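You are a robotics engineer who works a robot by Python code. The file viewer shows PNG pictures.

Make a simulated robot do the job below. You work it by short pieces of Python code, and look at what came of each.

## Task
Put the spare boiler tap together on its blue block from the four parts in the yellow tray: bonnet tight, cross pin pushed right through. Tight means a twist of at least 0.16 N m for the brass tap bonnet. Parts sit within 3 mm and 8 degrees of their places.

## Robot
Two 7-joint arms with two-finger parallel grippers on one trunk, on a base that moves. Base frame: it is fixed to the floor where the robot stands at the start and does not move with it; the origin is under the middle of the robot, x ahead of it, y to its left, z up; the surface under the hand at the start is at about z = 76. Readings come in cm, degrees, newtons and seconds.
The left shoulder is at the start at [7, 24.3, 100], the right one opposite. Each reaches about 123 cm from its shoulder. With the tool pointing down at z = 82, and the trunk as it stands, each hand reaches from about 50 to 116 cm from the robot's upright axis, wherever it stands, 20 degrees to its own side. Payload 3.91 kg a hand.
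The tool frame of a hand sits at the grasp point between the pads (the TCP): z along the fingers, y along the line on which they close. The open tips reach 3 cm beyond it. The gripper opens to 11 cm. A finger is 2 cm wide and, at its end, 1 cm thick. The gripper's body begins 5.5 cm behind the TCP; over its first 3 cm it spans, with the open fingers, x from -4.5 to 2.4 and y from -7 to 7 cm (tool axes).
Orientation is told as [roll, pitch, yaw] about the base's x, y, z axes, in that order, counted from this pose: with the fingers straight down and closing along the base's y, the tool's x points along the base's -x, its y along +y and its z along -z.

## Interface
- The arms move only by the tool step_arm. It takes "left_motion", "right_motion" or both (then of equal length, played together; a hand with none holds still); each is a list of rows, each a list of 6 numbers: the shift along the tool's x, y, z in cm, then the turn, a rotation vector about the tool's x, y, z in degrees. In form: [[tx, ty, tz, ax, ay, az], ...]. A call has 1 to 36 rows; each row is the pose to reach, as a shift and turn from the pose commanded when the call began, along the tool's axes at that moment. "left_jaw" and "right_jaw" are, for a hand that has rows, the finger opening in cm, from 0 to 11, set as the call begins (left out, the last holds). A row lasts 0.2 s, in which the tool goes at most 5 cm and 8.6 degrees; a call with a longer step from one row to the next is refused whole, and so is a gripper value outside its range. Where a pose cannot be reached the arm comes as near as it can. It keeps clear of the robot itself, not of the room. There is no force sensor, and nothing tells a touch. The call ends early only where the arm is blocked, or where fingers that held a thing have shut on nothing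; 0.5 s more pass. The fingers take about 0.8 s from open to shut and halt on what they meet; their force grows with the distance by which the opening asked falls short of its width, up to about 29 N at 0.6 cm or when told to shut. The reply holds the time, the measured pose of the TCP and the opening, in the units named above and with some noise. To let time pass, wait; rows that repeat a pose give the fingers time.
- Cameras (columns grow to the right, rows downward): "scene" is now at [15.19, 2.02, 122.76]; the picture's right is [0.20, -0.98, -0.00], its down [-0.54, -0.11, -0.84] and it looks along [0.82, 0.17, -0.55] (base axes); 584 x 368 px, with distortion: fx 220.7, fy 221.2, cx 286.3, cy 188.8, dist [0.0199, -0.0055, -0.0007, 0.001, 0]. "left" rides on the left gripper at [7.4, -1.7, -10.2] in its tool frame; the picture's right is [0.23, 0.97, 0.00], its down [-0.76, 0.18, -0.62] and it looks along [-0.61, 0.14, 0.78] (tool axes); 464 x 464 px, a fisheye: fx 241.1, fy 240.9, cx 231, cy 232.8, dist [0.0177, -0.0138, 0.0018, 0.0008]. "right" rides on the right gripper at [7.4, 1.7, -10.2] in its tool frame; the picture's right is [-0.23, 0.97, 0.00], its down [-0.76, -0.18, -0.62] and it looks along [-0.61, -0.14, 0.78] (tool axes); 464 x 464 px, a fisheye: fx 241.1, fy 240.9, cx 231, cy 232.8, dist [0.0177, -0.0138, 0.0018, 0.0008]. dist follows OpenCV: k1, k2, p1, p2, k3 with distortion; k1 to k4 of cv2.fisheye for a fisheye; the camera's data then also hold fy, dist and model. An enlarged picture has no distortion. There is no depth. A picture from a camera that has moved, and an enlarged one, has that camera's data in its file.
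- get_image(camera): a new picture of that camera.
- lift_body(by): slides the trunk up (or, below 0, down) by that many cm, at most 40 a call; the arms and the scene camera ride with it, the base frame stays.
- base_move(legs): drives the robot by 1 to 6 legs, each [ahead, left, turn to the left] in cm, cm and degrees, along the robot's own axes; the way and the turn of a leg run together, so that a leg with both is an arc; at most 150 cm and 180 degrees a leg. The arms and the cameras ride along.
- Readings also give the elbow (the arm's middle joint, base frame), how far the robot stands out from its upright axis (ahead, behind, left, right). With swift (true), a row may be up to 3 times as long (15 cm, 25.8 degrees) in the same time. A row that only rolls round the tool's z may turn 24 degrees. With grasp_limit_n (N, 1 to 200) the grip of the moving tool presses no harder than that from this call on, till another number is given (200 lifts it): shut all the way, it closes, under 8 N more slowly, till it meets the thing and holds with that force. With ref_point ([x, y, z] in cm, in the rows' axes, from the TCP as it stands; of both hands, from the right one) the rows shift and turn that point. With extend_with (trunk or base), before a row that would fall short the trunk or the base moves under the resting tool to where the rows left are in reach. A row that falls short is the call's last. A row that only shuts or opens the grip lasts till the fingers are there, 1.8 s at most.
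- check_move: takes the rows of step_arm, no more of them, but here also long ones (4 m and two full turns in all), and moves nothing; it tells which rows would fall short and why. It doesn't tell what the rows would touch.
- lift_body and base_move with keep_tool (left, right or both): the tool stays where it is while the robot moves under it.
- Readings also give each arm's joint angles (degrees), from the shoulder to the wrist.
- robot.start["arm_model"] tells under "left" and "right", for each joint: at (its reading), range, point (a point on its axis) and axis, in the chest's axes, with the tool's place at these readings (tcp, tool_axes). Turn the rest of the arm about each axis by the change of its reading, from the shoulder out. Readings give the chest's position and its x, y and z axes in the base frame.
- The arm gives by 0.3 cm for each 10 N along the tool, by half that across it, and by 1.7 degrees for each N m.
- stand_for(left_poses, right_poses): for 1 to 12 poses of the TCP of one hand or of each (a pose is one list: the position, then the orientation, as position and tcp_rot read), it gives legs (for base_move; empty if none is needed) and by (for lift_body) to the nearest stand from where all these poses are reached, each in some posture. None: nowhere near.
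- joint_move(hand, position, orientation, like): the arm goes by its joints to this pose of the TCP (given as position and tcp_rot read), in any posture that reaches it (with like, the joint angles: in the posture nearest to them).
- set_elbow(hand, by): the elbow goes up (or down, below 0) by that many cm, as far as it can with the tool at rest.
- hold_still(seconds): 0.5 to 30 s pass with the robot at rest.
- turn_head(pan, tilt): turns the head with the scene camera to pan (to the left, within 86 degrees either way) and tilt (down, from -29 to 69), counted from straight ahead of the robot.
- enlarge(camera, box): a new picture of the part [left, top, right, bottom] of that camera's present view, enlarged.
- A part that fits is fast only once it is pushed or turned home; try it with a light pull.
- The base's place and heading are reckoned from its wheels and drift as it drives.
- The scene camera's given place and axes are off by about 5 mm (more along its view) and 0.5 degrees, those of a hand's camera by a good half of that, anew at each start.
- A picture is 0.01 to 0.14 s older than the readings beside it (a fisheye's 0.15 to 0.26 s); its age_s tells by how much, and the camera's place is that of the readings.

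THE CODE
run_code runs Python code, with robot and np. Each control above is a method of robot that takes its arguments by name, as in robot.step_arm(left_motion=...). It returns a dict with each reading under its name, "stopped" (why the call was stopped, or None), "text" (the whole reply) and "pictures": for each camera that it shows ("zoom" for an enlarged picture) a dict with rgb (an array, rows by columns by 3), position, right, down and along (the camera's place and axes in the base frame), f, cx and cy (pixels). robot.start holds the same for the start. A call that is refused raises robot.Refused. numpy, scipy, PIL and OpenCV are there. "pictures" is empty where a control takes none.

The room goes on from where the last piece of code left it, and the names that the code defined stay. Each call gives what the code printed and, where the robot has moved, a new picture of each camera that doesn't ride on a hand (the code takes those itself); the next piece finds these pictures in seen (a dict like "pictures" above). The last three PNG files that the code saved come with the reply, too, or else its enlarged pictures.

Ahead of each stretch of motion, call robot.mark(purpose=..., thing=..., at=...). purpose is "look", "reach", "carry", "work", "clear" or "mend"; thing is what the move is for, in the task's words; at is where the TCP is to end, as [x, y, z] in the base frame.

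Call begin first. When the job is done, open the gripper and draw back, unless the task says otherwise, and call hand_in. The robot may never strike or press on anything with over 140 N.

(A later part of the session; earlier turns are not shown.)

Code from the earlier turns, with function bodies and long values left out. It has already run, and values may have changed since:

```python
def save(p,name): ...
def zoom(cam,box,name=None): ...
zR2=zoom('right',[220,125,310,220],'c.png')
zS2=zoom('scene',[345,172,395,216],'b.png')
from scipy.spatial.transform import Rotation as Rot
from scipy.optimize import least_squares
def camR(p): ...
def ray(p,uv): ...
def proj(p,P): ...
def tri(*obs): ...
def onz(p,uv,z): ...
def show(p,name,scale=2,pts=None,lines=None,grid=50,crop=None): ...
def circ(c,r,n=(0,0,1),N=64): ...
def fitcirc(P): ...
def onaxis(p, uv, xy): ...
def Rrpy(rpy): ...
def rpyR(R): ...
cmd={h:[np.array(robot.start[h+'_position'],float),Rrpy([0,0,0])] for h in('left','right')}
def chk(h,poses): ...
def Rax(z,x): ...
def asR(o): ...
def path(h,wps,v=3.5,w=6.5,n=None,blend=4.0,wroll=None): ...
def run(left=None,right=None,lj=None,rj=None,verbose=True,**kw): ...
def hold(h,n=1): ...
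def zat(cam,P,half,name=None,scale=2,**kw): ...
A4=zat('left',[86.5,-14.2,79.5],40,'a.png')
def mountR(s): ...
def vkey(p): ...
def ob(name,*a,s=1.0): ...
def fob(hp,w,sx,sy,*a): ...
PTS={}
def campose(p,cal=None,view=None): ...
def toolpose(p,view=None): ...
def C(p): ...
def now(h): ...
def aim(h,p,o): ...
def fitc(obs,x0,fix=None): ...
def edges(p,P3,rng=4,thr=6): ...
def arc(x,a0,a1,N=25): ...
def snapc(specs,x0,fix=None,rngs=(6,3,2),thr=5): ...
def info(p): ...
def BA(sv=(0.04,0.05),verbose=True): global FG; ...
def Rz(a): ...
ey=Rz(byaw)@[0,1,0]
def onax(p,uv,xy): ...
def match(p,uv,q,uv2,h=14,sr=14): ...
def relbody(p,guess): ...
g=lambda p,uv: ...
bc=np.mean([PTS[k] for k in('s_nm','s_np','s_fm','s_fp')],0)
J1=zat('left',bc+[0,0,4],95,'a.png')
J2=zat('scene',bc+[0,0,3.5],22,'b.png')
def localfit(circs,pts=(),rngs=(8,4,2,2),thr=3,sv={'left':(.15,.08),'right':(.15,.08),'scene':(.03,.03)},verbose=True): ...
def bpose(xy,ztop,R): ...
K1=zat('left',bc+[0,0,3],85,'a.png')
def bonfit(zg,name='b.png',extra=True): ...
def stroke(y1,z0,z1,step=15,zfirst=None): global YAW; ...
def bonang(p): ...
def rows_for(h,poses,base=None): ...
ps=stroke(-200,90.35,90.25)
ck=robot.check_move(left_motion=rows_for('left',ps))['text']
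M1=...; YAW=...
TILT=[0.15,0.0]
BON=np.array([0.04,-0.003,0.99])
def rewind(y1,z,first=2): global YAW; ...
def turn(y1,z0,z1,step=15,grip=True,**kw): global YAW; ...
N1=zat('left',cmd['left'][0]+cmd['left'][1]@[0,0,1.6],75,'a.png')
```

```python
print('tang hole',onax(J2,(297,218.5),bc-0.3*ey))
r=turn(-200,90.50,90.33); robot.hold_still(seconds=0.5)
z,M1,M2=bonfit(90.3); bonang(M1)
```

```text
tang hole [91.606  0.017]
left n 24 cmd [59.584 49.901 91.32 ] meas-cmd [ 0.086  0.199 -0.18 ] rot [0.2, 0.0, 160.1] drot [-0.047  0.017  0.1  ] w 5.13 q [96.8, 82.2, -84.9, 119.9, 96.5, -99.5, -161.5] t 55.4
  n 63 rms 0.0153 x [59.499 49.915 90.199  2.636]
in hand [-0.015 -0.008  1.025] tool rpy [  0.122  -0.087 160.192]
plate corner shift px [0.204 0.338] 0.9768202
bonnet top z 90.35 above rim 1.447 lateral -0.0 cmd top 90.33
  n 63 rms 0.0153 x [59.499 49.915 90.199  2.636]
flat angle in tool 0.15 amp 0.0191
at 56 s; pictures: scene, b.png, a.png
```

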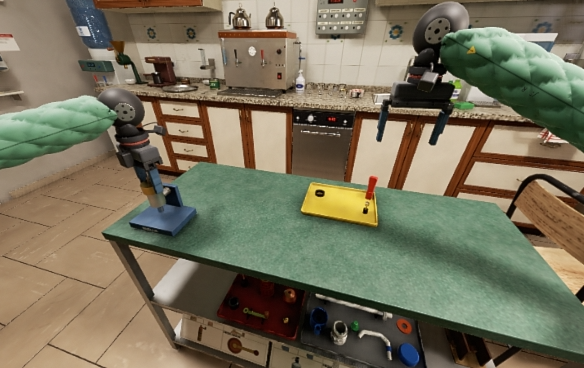

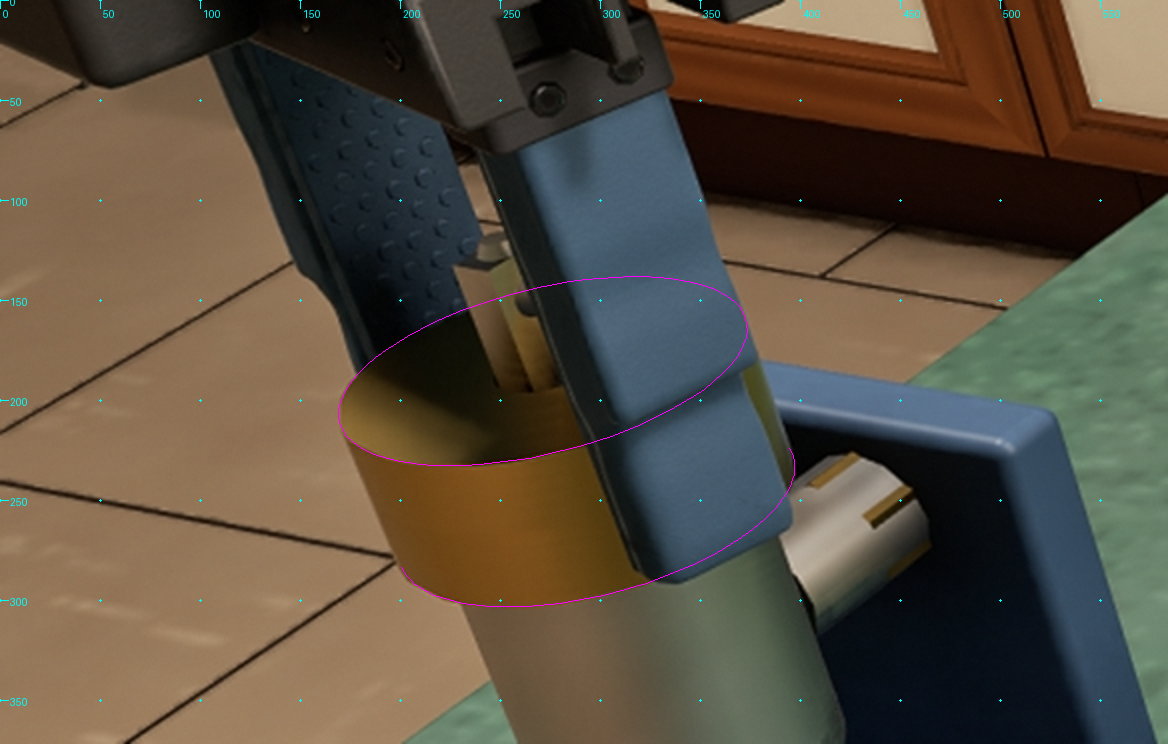

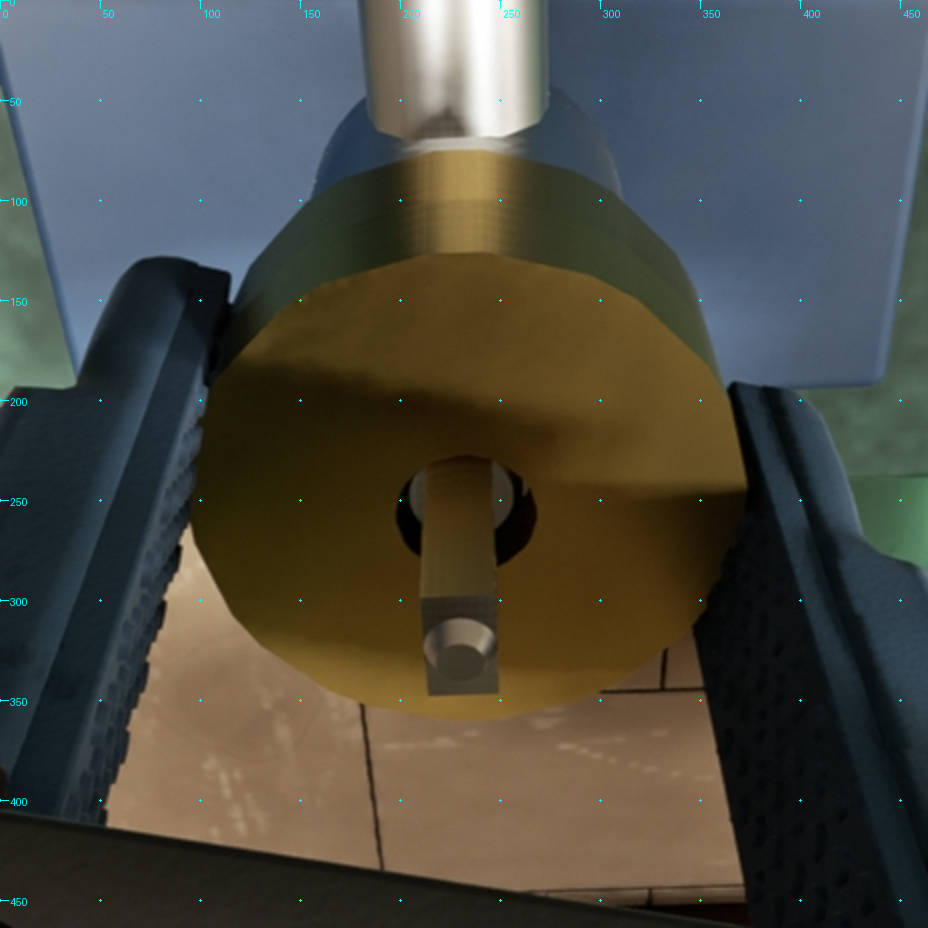

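```python
BON=np.array([0.0,-0.003,1.0])
r=rewind(130,90.35,first=1)
r=turn(-200,90.33,90.15); robot.hold_still(seconds=0.5)
z,M1,M2=bonfit(90.1); bonang(M1)
```

```text
left n 17 cmd [59.622 49.888 91.35 ] meas-cmd [ 0.058  0.242 -0.21 ] rot [0.3, 0.3, 130.1] drot [-0.326 -0.078  0.1  ] w 6.62 q [100.0, 82.3, -88.2, 119.8, 97.0, -99.0, 168.2] t 60.2
left n 24 cmd [59.622 49.888 91.15 ] meas-cmd [ 0.068  0.042 -0.32 ] rot [0.1, 0.2, 160.0] drot [-0.021 -0.205  0.   ] w 5.1 q [96.5, 82.3, -84.5, 120.0, 96.5, -99.4, -161.7] t 66.4
  n 66 rms 0.0146 x [59.483 49.979 90.03   2.636]
in hand [-0.069 -0.007  1.059] tool rpy [  0.161   0.048 160.023]
plate corner shift px [-0.457  0.57 ] 0.97623134
bonnet top z 90.17 above rim 1.267 lateral -0.0 cmd top 90.15
  n 66 rms 0.0146 x [59.483 49.979 90.03   2.636]
flat angle in tool 0.34 amp 0.0195
at 67 s; pictures: scene, b.png, a.png
```

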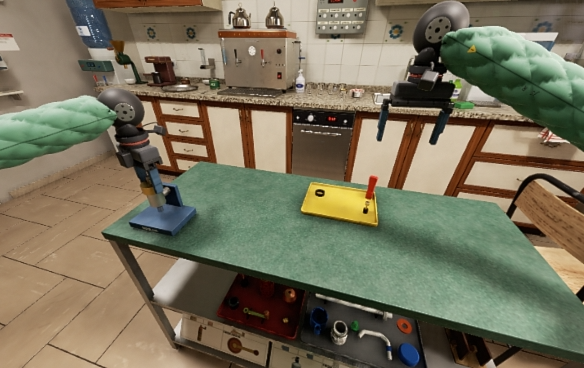

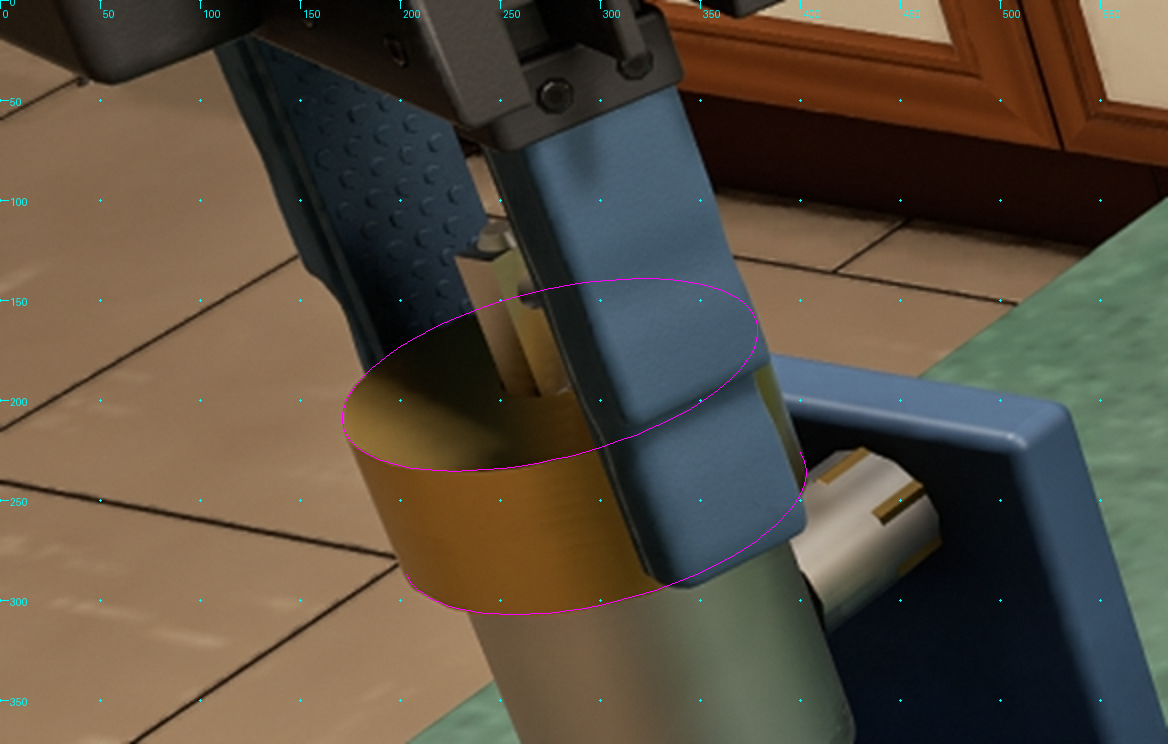

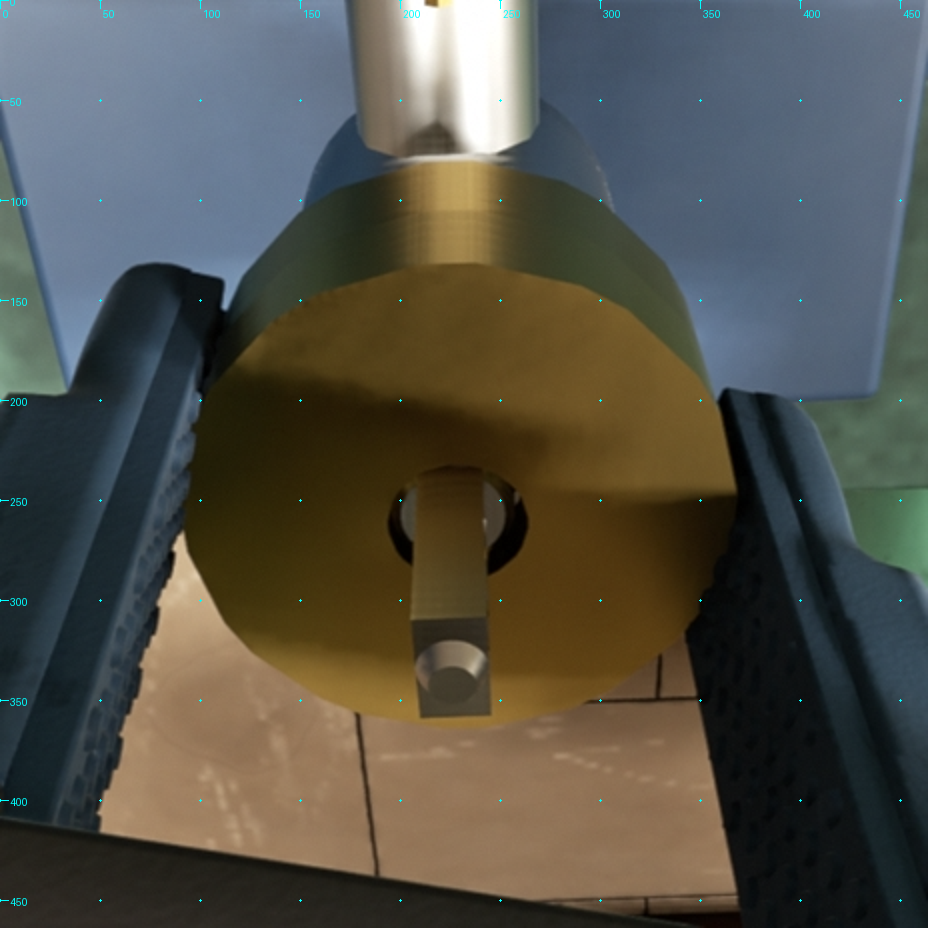

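```python
r=rewind(130,90.17,first=1)
r=turn(-35,90.15,90.06,grasp_limit_n=8); robot.hold_still(seconds=0.5)
z,M1,M2=bonfit(90.0); bonang(M1)
```

```text
left n 17 cmd [59.622 49.888 91.17 ] meas-cmd [-0.032  0.062 -0.41 ] rot [-0.1, 0.4, 130.0] drot [-0.146 -0.449  0.001] w 6.6 q [98.6, 82.3, -86.9, 120.0, 96.6, -98.9, 168.4] t 71.0
left n 13 cmd [59.622 49.888 91.06 ] meas-cmd [-0.052  0.122 -0.33 ] rot [0.1, -0.3, -34.5] drot [-0.212 -0.218  0.5  ] w 5.22 q [96.7, 82.3, -84.8, 120.1, 96.2, -99.2, 3.7] t 75.5
  n 75 rms 0.0139 x [59.646 49.846 89.883  2.636]
in hand [-0.017 -0.007  1.012] tool rpy [  0.044  -0.417 -34.468]
plate corner shift px [0.871 1.395] 0.98995477
bonnet top z 90.14 above rim 1.237 lateral -0.02 cmd top 90.06
  n 75 rms 0.0139 x [59.646 49.846 89.883  2.636]
flat angle in tool -5.62 amp 0.018
at 76 s; pictures: scene, b.png, a.png
```

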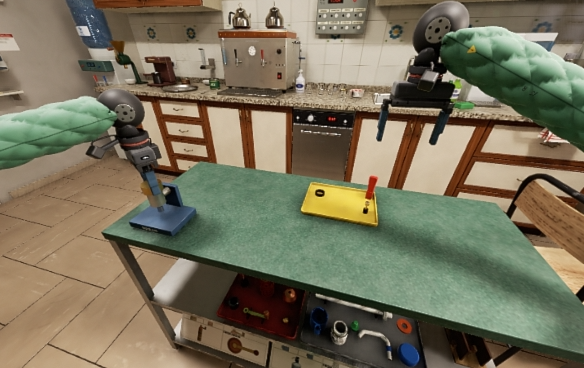

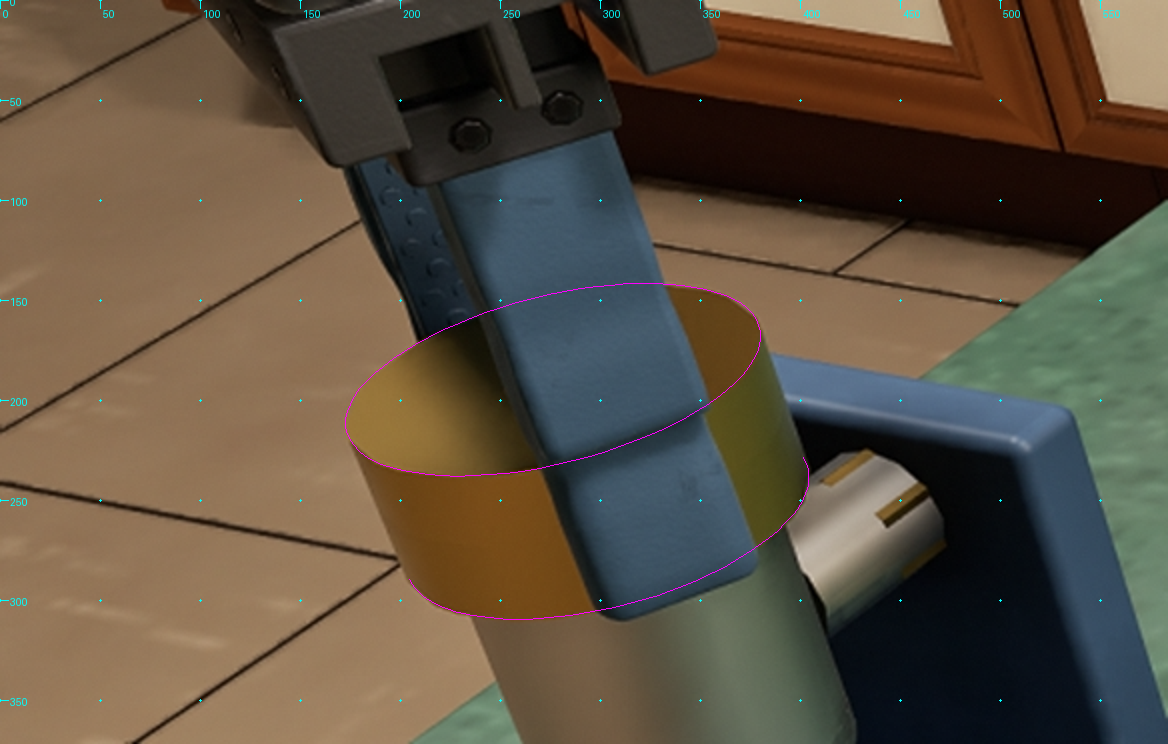

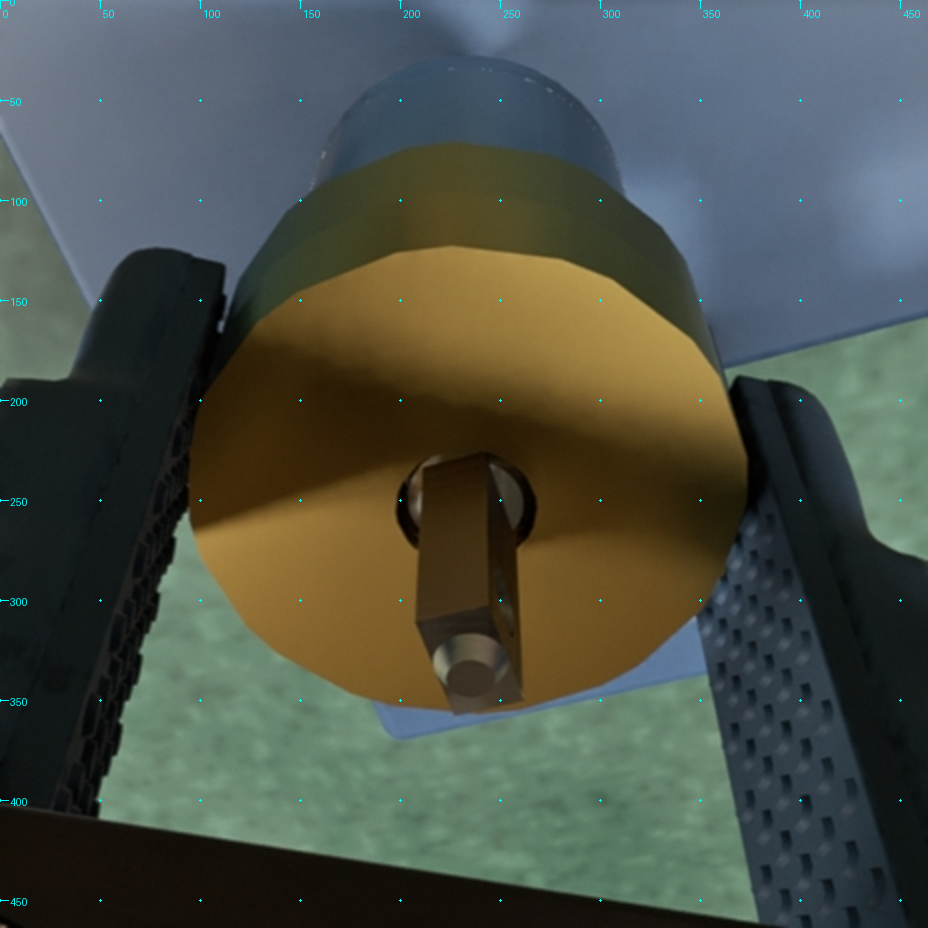

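```python
robot.mark(purpose='work',thing='brass tap bonnet, final tightening',at=[59.6,49.9,91.1])
Mprev=M1
r=turn(-60,90.10,90.10,step=6,grasp_limit_n=15); robot.hold_still(seconds=0.5)
z,M1,M2=bonfit(90.0); bonang(M1)
```

```text
left n 7 cmd [59.622 49.888 91.1  ] meas-cmd [ 0.058  0.032 -0.33 ] rot [-0.1, -0.6, -59.4] drot [-0.644 -0.087  0.599] w 5.12 q [97.9, 82.3, -86.2, 120.0, 96.6, -98.8, -21.2] t 77.9
  n 69 rms 0.0152 x [59.553 49.764 90.001  2.636]
in hand [ 0.064 -0.012  1.051] tool rpy [  0.047  -0.545 -59.338]
plate corner shift px [1.076 0.997] 0.95336455
bonnet top z 90.13 above rim 1.227 lateral -0.04 cmd top 90.1
  n 69 rms 0.0152 x [59.553 49.764 90.001  2.636]
flat angle in tool -0.17 amp 0.019
at 78 s; pictures: scene, b.png, a.png
```

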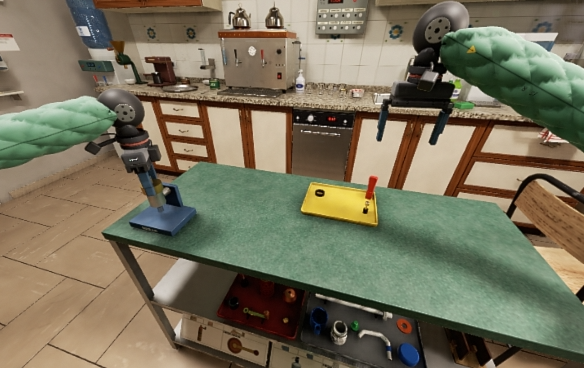

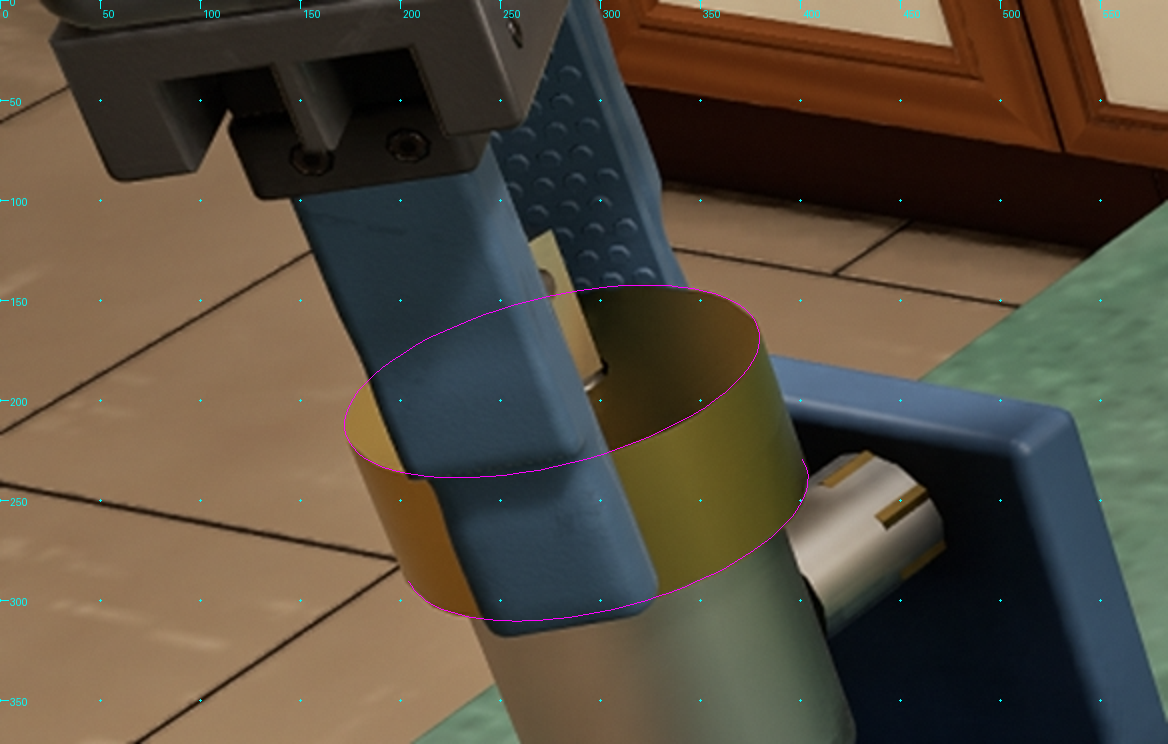

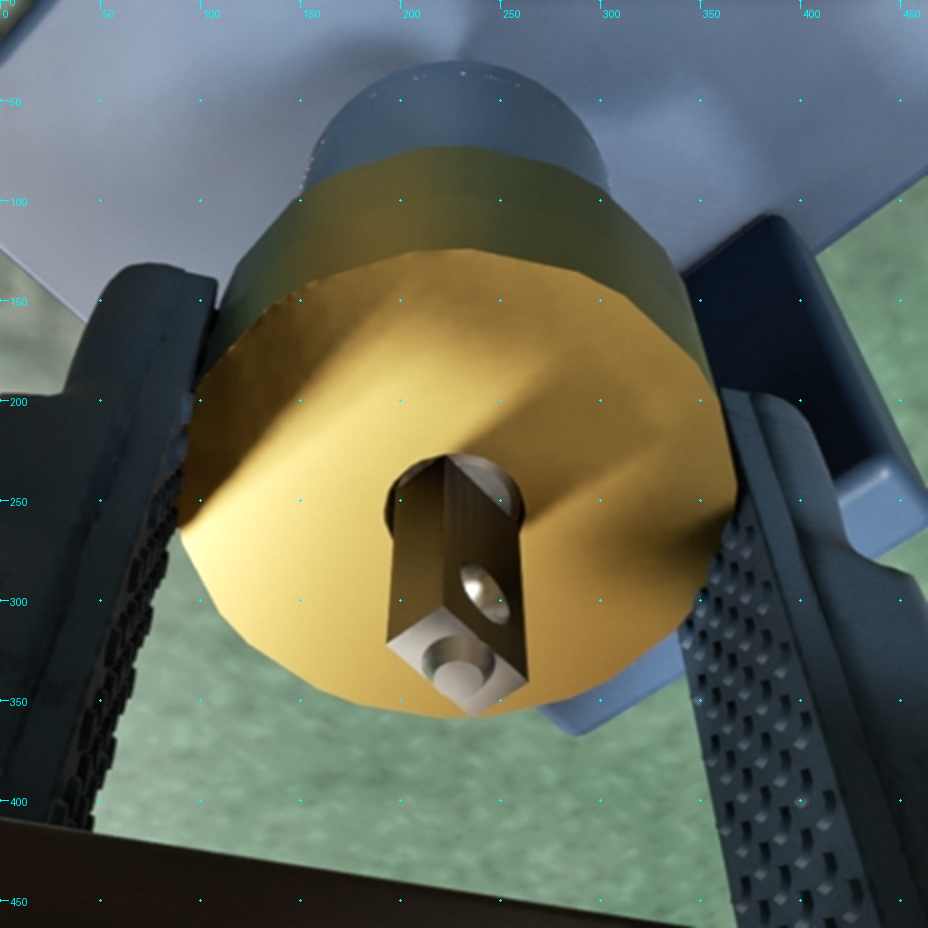

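```python
r=turn(-70,90.11,90.11,step=4,grip=False); robot.hold_still(seconds=0.5)
z,M1,M2=bonfit(90.0); bonang(M1)
```

```text
left n 4 cmd [59.622 49.888 91.11 ] meas-cmd [ 0.038  0.032 -0.33 ] rot [0.0, -0.3, -69.2] drot [-0.333  0.036  0.8  ] w 5.26 q [97.4, 82.3, -85.6, 119.9, 96.6, -99.1, -31.0] t 79.7
  n 72 rms 0.0145 x [59.641 49.912 90.015  2.636]
in hand [ 0.062 -0.01   1.036] tool rpy [  0.02   -0.474 -69.204]
plate corner shift px [1.125 1.051] 0.9804751
bonnet top z 90.13 above rim 1.227 lateral -0.04 cmd top 90.11
  n 72 rms 0.0145 x [59.641 49.912 90.015  2.636]
flat angle in tool -10.45 amp 0.0163
at 80 s; pictures: scene, b.png, a.png
```

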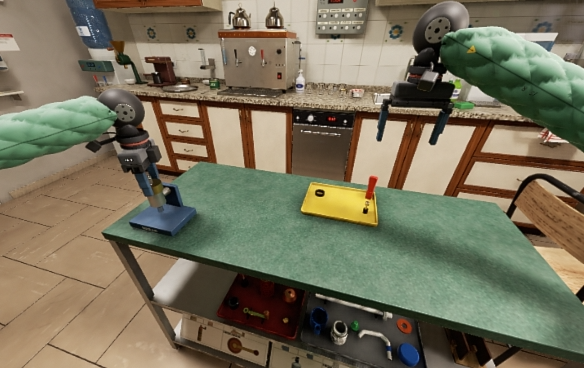

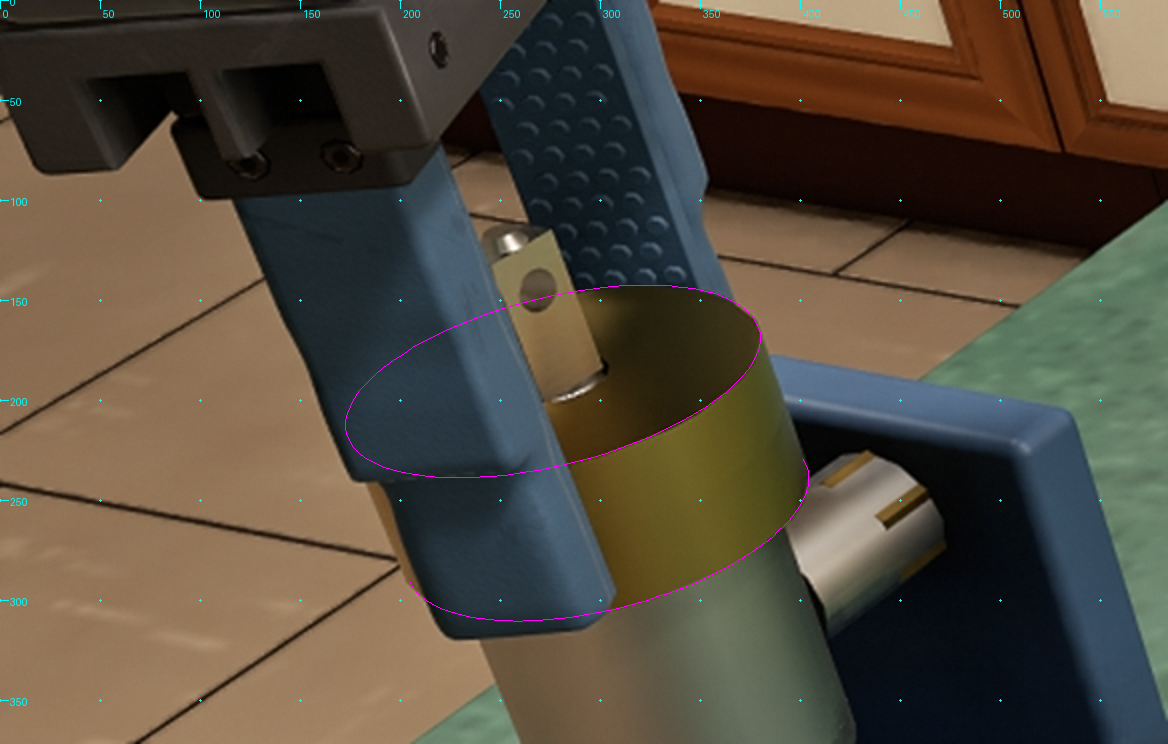

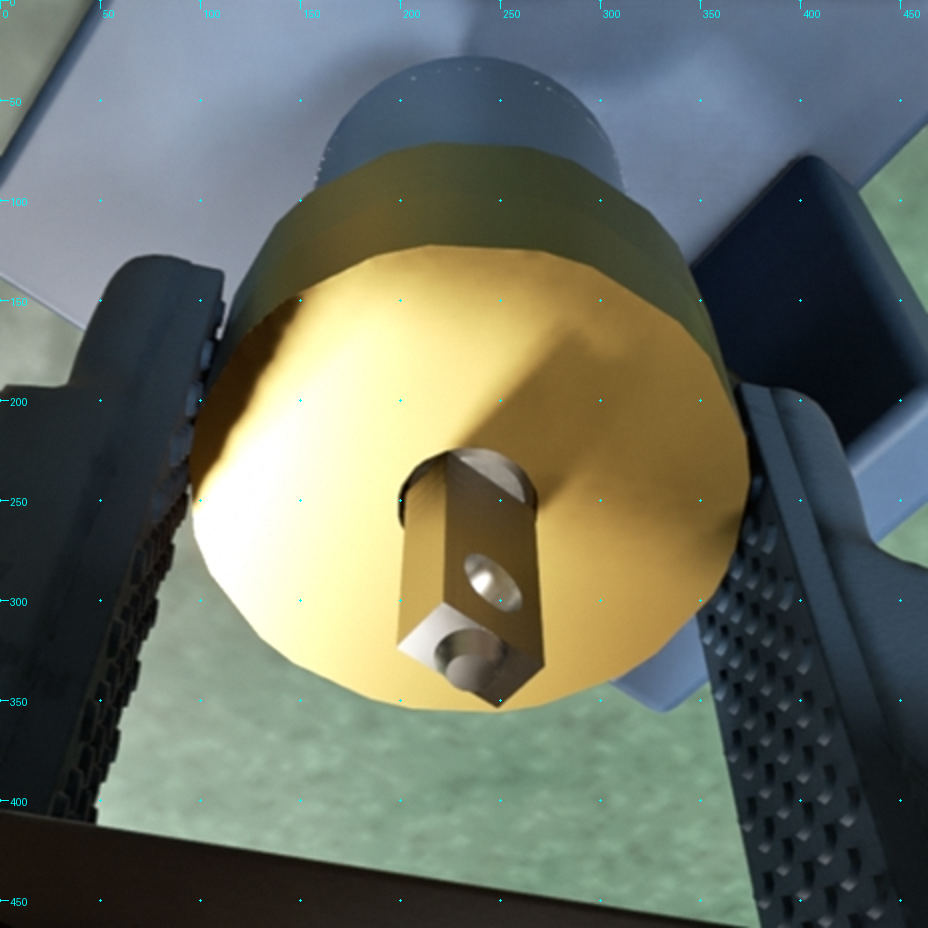

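```python
ZB=90.13
o=localfit({'top':([bc[0],bc[1],ZB,2.636],[.005,.005,.005,.01],[(M1,0,360),(M2,240,420)])},
  pts=[('fm',bc+[.5,-.3,3.37],1,[(M1,(248.5,354)),(M2,(276,114.5))])],rngs=(10,5,3,2))
TG=np.array([onz(C(M1),uv,o['fm'][2]) for uv in[(222,301),(198,324),(248.5,354),(272.5,332)]]); print(TG-bc,TG.mean(0)-bc)
d=TG[3]+TG[2]-TG[0]-TG[1]; print('tang yaw',np.degrees(np.arctan2(d[1],d[0])))
print('hole',tri((C(M1),(246.5,291)),(C(M2),(269,145)))[0],onax(M2,(269,145),TG.mean(0)-.3*ey))
lc=(PTS['l_bnm']+PTS['l_bfp'])/2; print(lc)
Rl=Rz(-23.0)
def box(c,R,hx,hy,z0,z1,hy1=None):
    hy1=hy1 or hy
    b=[c+R@[sx*hx,sy*hy,z0] for sx,sy in[(-1,-1),(1,-1),(1,1),(-1,1),(-1,-1)]]; t=[c+R@[sx*hx,sy*hy1,z1] for sx,sy in[(-1,-1),(1,-1),(1,1),(-1,1),(-1,-1)]]
    return [np.array(b),np.array(t)]+[np.array([b[i],t[i]]) for i in range(4)]
ls=box(lc,Rl,1.07,.965,0,2.78)+box(lc,Rl,.7,.9,3.0,8.45,1.45)
show(C(A4),'a.png',lines=ls); show(C(zR2),'b.png',lines=ls,crop=(120,260,300,464),scale=4); show(C(zS2),'c.png',lines=ls,crop=(220,10,400,250),scale=4)
c0,Rc=cmd['left']
chk('left',[(c0+[0,0,6],Rc),([72,20,95],[0,0,0]),([85.8,-14.2,90],[0,0,67]),([85.8,-14.2,83.5],[0,0,67]),([85.8,-14.2,90],[0,0,67]),([78,5,95],[0,0,72]),([59.6,49.9,101.5],[0,0,86])]);
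```

```text
n 126 rms 0.93 max 4.7
  view left [-0.01  -0.043  0.072 -0.013 -0.035 -0.001]
  view scene [ 0.009 -0.009  0.001 -0.003 -0.004 -0.015]
   top [59.622 49.888 90.13   2.628]
   fm [60.151 49.562 92.31 ]
[[-0.474  0.38   3.407]
 [-0.536 -0.24   3.407]
 [ 0.528 -0.325  3.407]
 [ 0.576  0.302  3.407]] [0.023 0.029 3.407]
tang yaw -4.4147950974254115
hole [59.873 49.992 91.344] [91.612  0.007]
[ 85.762 -14.148  76.338]
every row is in reach
at 80 s; pictures: scene, a.png, b.png, c.png
```

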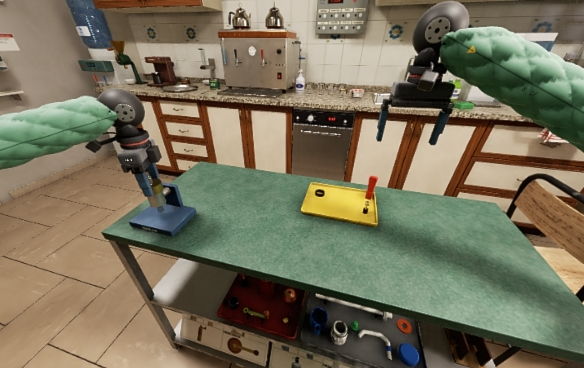

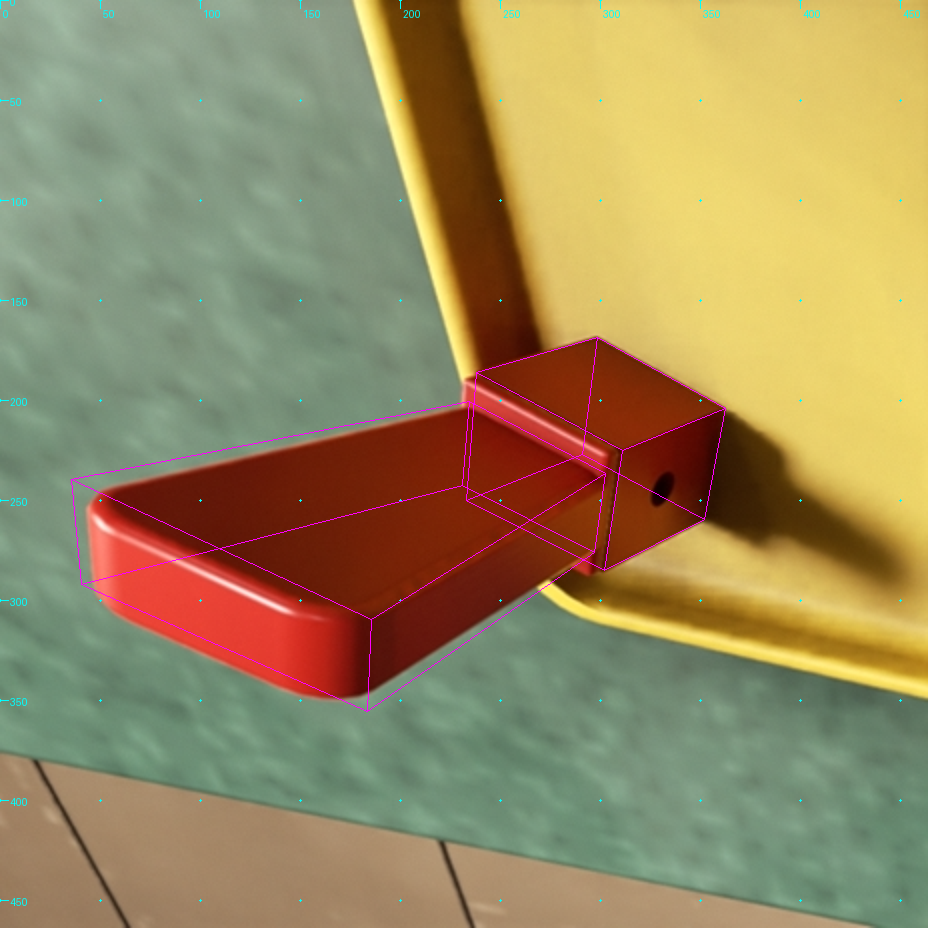

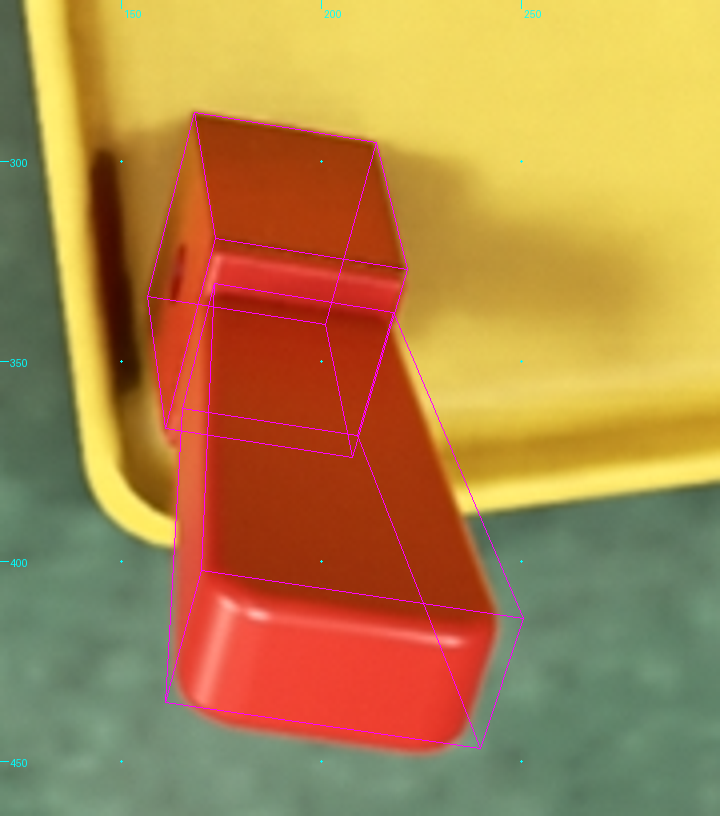

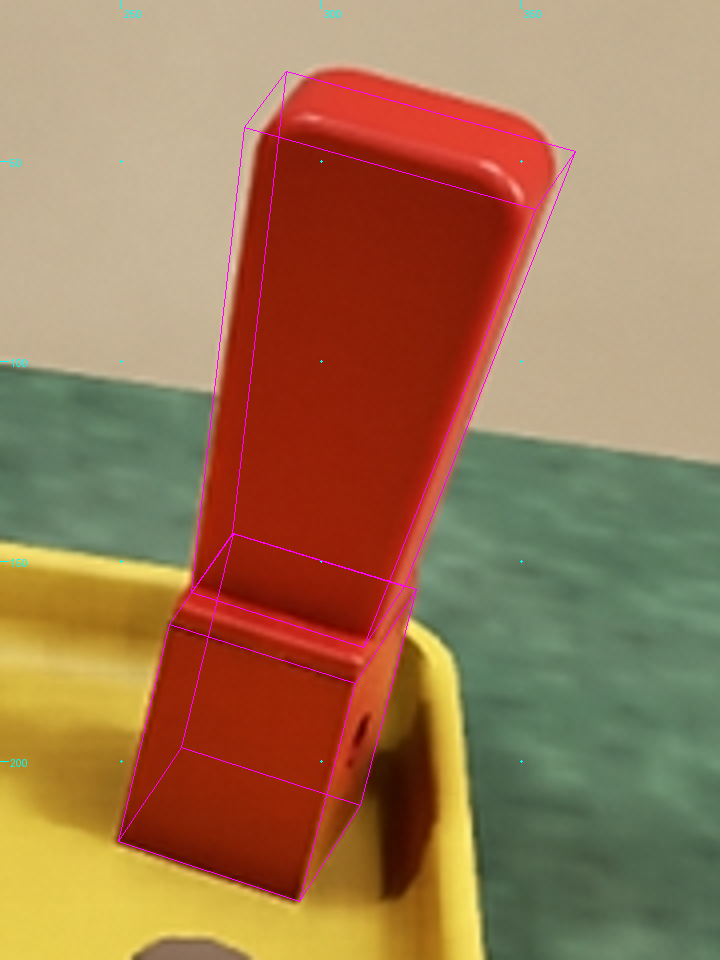

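```python
TANG=TG.mean(0).copy()
c0,Rc=cmd['left']
robot.mark(purpose='clear',thing='brass tap bonnet',at=[59.6,49.9,91.1])
r=run(left=hold('left',1),lj=6.6,grasp_limit_n=200)
tg=np.array([lc[0],lc[1],89.3])
robot.mark(purpose='reach',thing='red lever',at=tg.tolist())
pl=path('left',[(c0+[0,0,7.5],[0.1,0,-62]),(tg+[-1.5,3.5,3.0],[0.1,0,62]),(tg,[0.1,0,67])],v=3.8,w=7.8,blend=2.5)
pr=path('right',[([66.5,-18,103],[0,0,-20])],n=12)
print(len(pl))
r=run(left=pl,right=pr,rj=3.2); robot.hold_still(seconds=0.5)
O1=zat('left',lc+[0,0,7],75,'a.png'); O2=zat('scene',lc+[0,0,5.5],20,'b.png'); print(toolpose(O1)[0],rpyR(toolpose(O1)[1]))
O3=zat('right',lc+[-3,1,3],60,'c.png')
```

```text
left n 1 cmd [59.622 49.888 91.11 ] meas-cmd [ 0.008  0.142 -0.28 ] rot [0.5, -0.4, -69.7] drot [-0.255 -0.466  0.301] w 6.65 q [97.4, 82.5, -85.5, 120.1, 96.3, -98.8, -31.5] t 81.0
23
left n 23 cmd [ 85.762 -14.148  89.3  ] meas-cmd [0.078 0.128 0.11 ] rot [0.0, 0.2, 66.9] drot [-0.223 -0.014 -0.1  ] w 6.65 q [99.4, 9.9, -94.0, 75.1, 99.3, -89.7, 131.9] t 86.8
right n 23 cmd [ 66.5 -18.  103. ] meas-cmd [-0.19 -0.17  0.23] rot [0.0, 0.2, -19.6] drot [0.068 0.188 0.4  ] w 3.14 q [104.2, 47.6, -81.0, 114.2, -73.3, 103.6, -91.0] t 86.8
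[ 85.943 -14.132  89.594] [ 0.064  0.06  67.005]
at 87 s; pictures: scene, a.png, b.png, c.png
```

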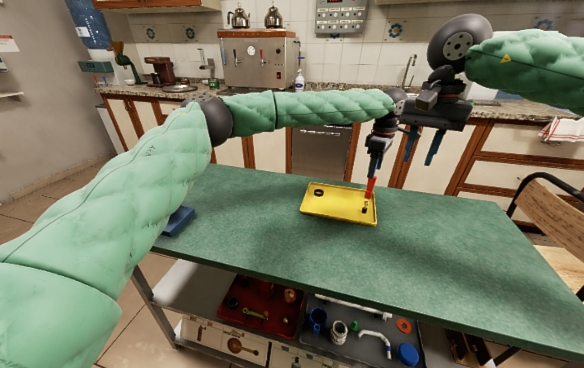

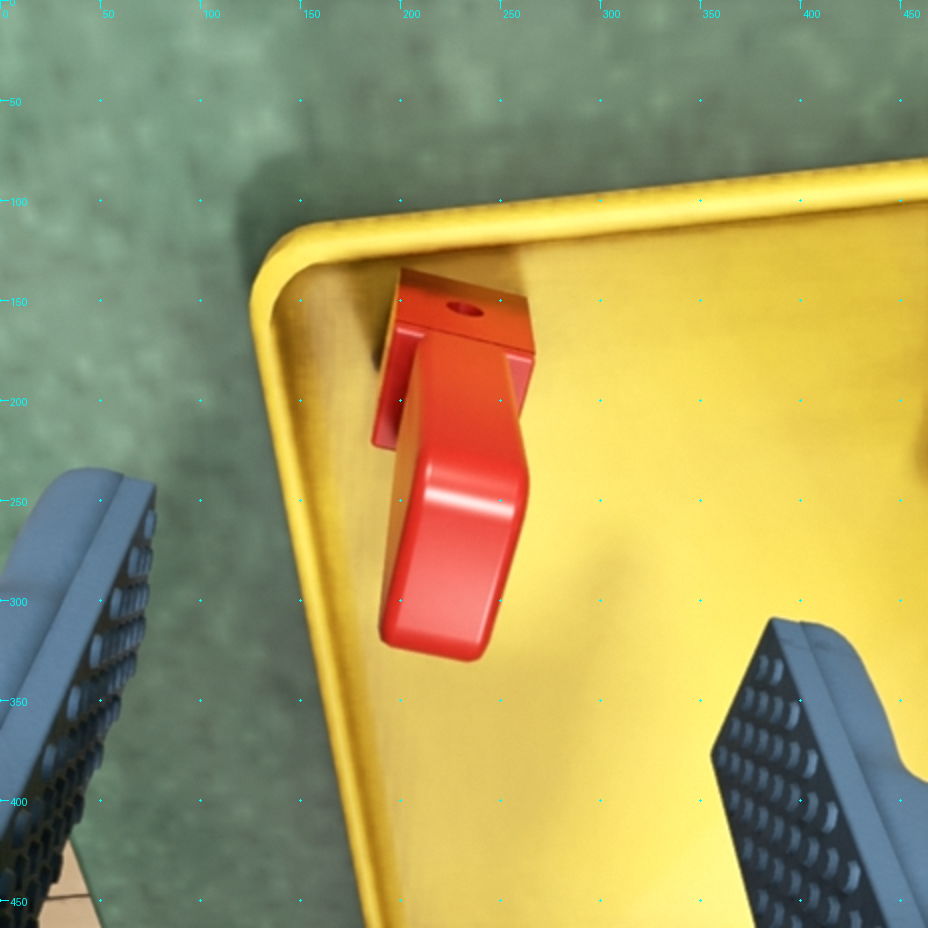

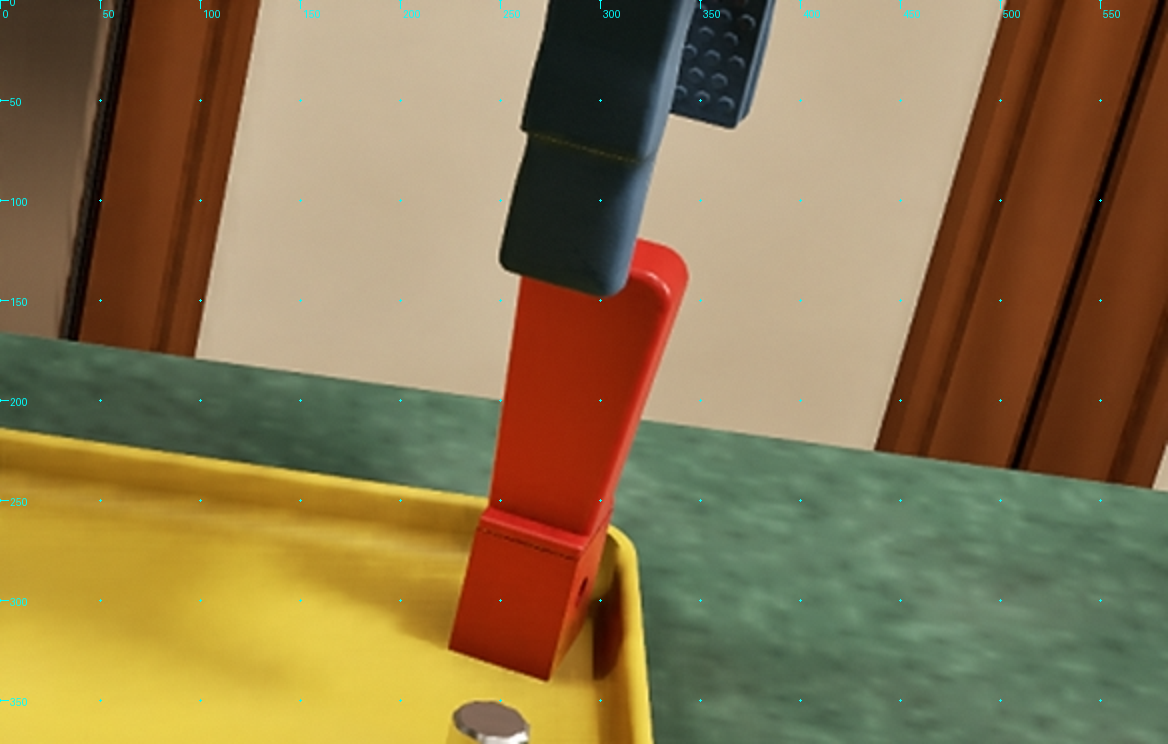

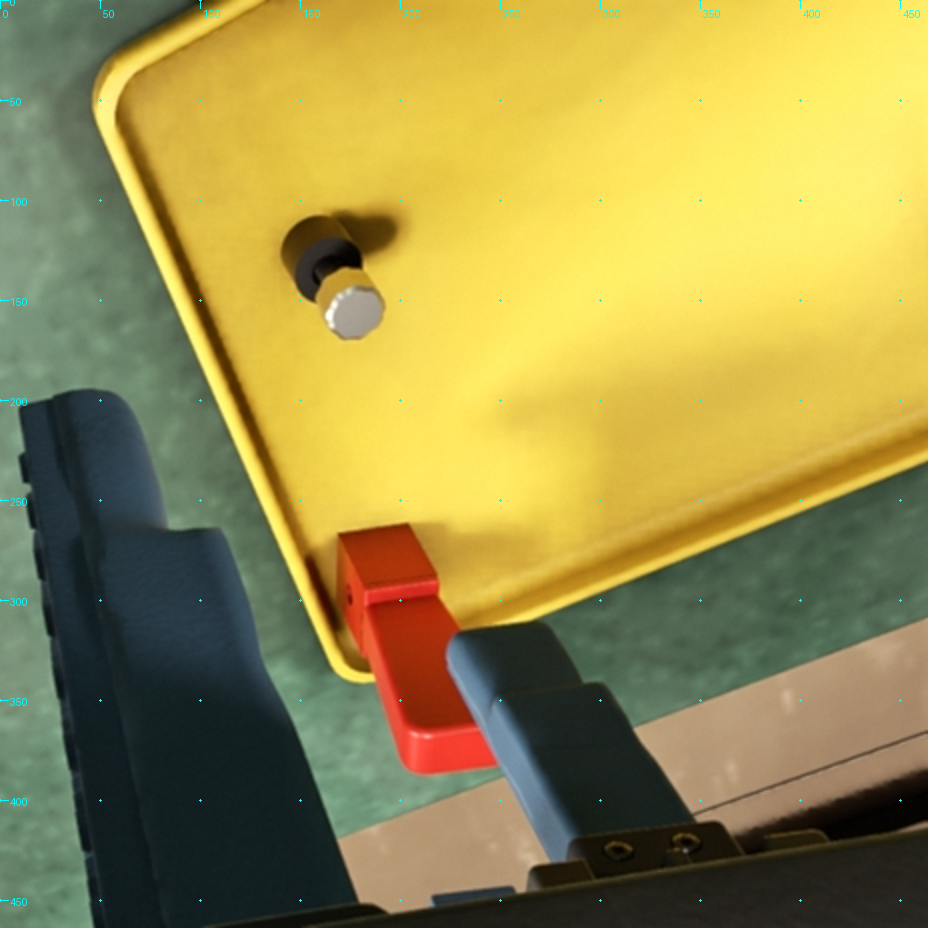

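```python
hx,hy=1.075,0.97
LP=lambda sx,sy,z:lc+Rl@[sx*hx,sy*hy,z]
t0,R0_=toolpose(O1)
o=localfit({},pts=[('bnm',LP(-1,-1,0),.02,[(O1,(263.5,148.5)),(O2,(274.5,340.5)),(O3,(169,267))]),
 ('bfm',LP(1,-1,0),.02,[(O1,(200.5,133.5))]),('bnp',LP(-1,1,0),.02,[(O2,(224,324)),(O3,(204,261.5))]),
 ('tnm',LP(-1,-1,2.78),.03,[(O1,(267.5,176.5)),(O2,(289.5,279.5))]),('tfm',LP(1,-1,2.78),.03,[(O1,(197,160))]),
 ('hole',LP(0,-1,1.48),.05,[(O1,(232.5,154)),(O2,(291.5,294)),(O3,(174.5,298))]),
 ('pin',PTS['pin'],.03,[(O3,(177.5,156.5))]),
 ('fing',t0+R0_@[.966,-3.405,3.0],1,[(O1,(78,242)),(O2,(368,64))])],rngs=())
t,Rt=toolpose(O1); print(t,rpyR(Rt),'finger in tool',(o['fing']-t)@Rt,'cmd-real',cmd['left'][0]-t)
print('hole dia',np.linalg.norm(onz(C(O1),(223.5,152),lc[2]+1.48)-onz(C(O1),(242,156.3),lc[2]+1.48)))
```

```text
n 72 rms 0.47 max 2.5
  view left [-0.192  0.009 -0.382  0.025  0.006 -0.009]
  view scene [ 0.002  0.003  0.003 -0.002 -0.004  0.006]
  view right [-0.019  0.128 -0.076  0.024  0.028  0.012]
   bnm [ 84.391 -14.622  76.337]
   bfm [ 86.376 -15.462  76.338]
   bnp [ 85.149 -12.836  76.334]
   tnm [ 84.395 -14.621  79.131]
   tfm [ 86.392 -15.461  79.12 ]
   hole [ 85.389 -15.065  77.854]
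   pin [ 76.593 -12.072  80.64 ]
   fing [ 88.443 -16.411  86.364]
[ 85.75  -14.118  89.216] [ 0.08   0.04  66.996] finger in tool [ 1.056 -3.379  2.847] cmd-real [ 0.012 -0.03   0.084]
hole dia 0.600785359886001
at 87 s; pictures: none, as the robot has not moved
```

```python
cmd['left'][0]=np.array([85.75,-14.118,89.26])
tg=np.array([85.765,-14.15,83.5])
robot.mark(purpose='reach',thing='red lever',at=tg.tolist())
r=run(left=path('left',[(tg,cmd['left'][1])],v=2.0),lj=3.0)
r=run(left=hold('left',1),lj=0.0)
P1=zat('left',lc+[0,0,4],60,'a.png'); P2=zat('scene',lc+[0,0,4.5],20,'b.png')
```

```text
left n 5 cmd [ 85.765 -14.15   83.5  ] meas-cmd [0.065 0.12  0.03 ] rot [-0.2, -0.2, 66.9] drot [ 0.067 -0.354 -0.101] w 3.06 q [96.8, 10.0, -96.3, 76.1, 97.0, -86.2, 132.4] t 88.8
left n 1 cmd [ 85.765 -14.15   83.5  ] meas-cmd [ 0.215  0.09  -0.05 ] rot [-0.1, -0.2, 67.0] drot [ 0.106 -0.262 -0.   ] w 1.29 q [96.7, 10.0, -96.3, 75.9, 97.1, -86.4, 132.3] t 89.5
at 90 s; pictures: scene, a.png, b.png
```

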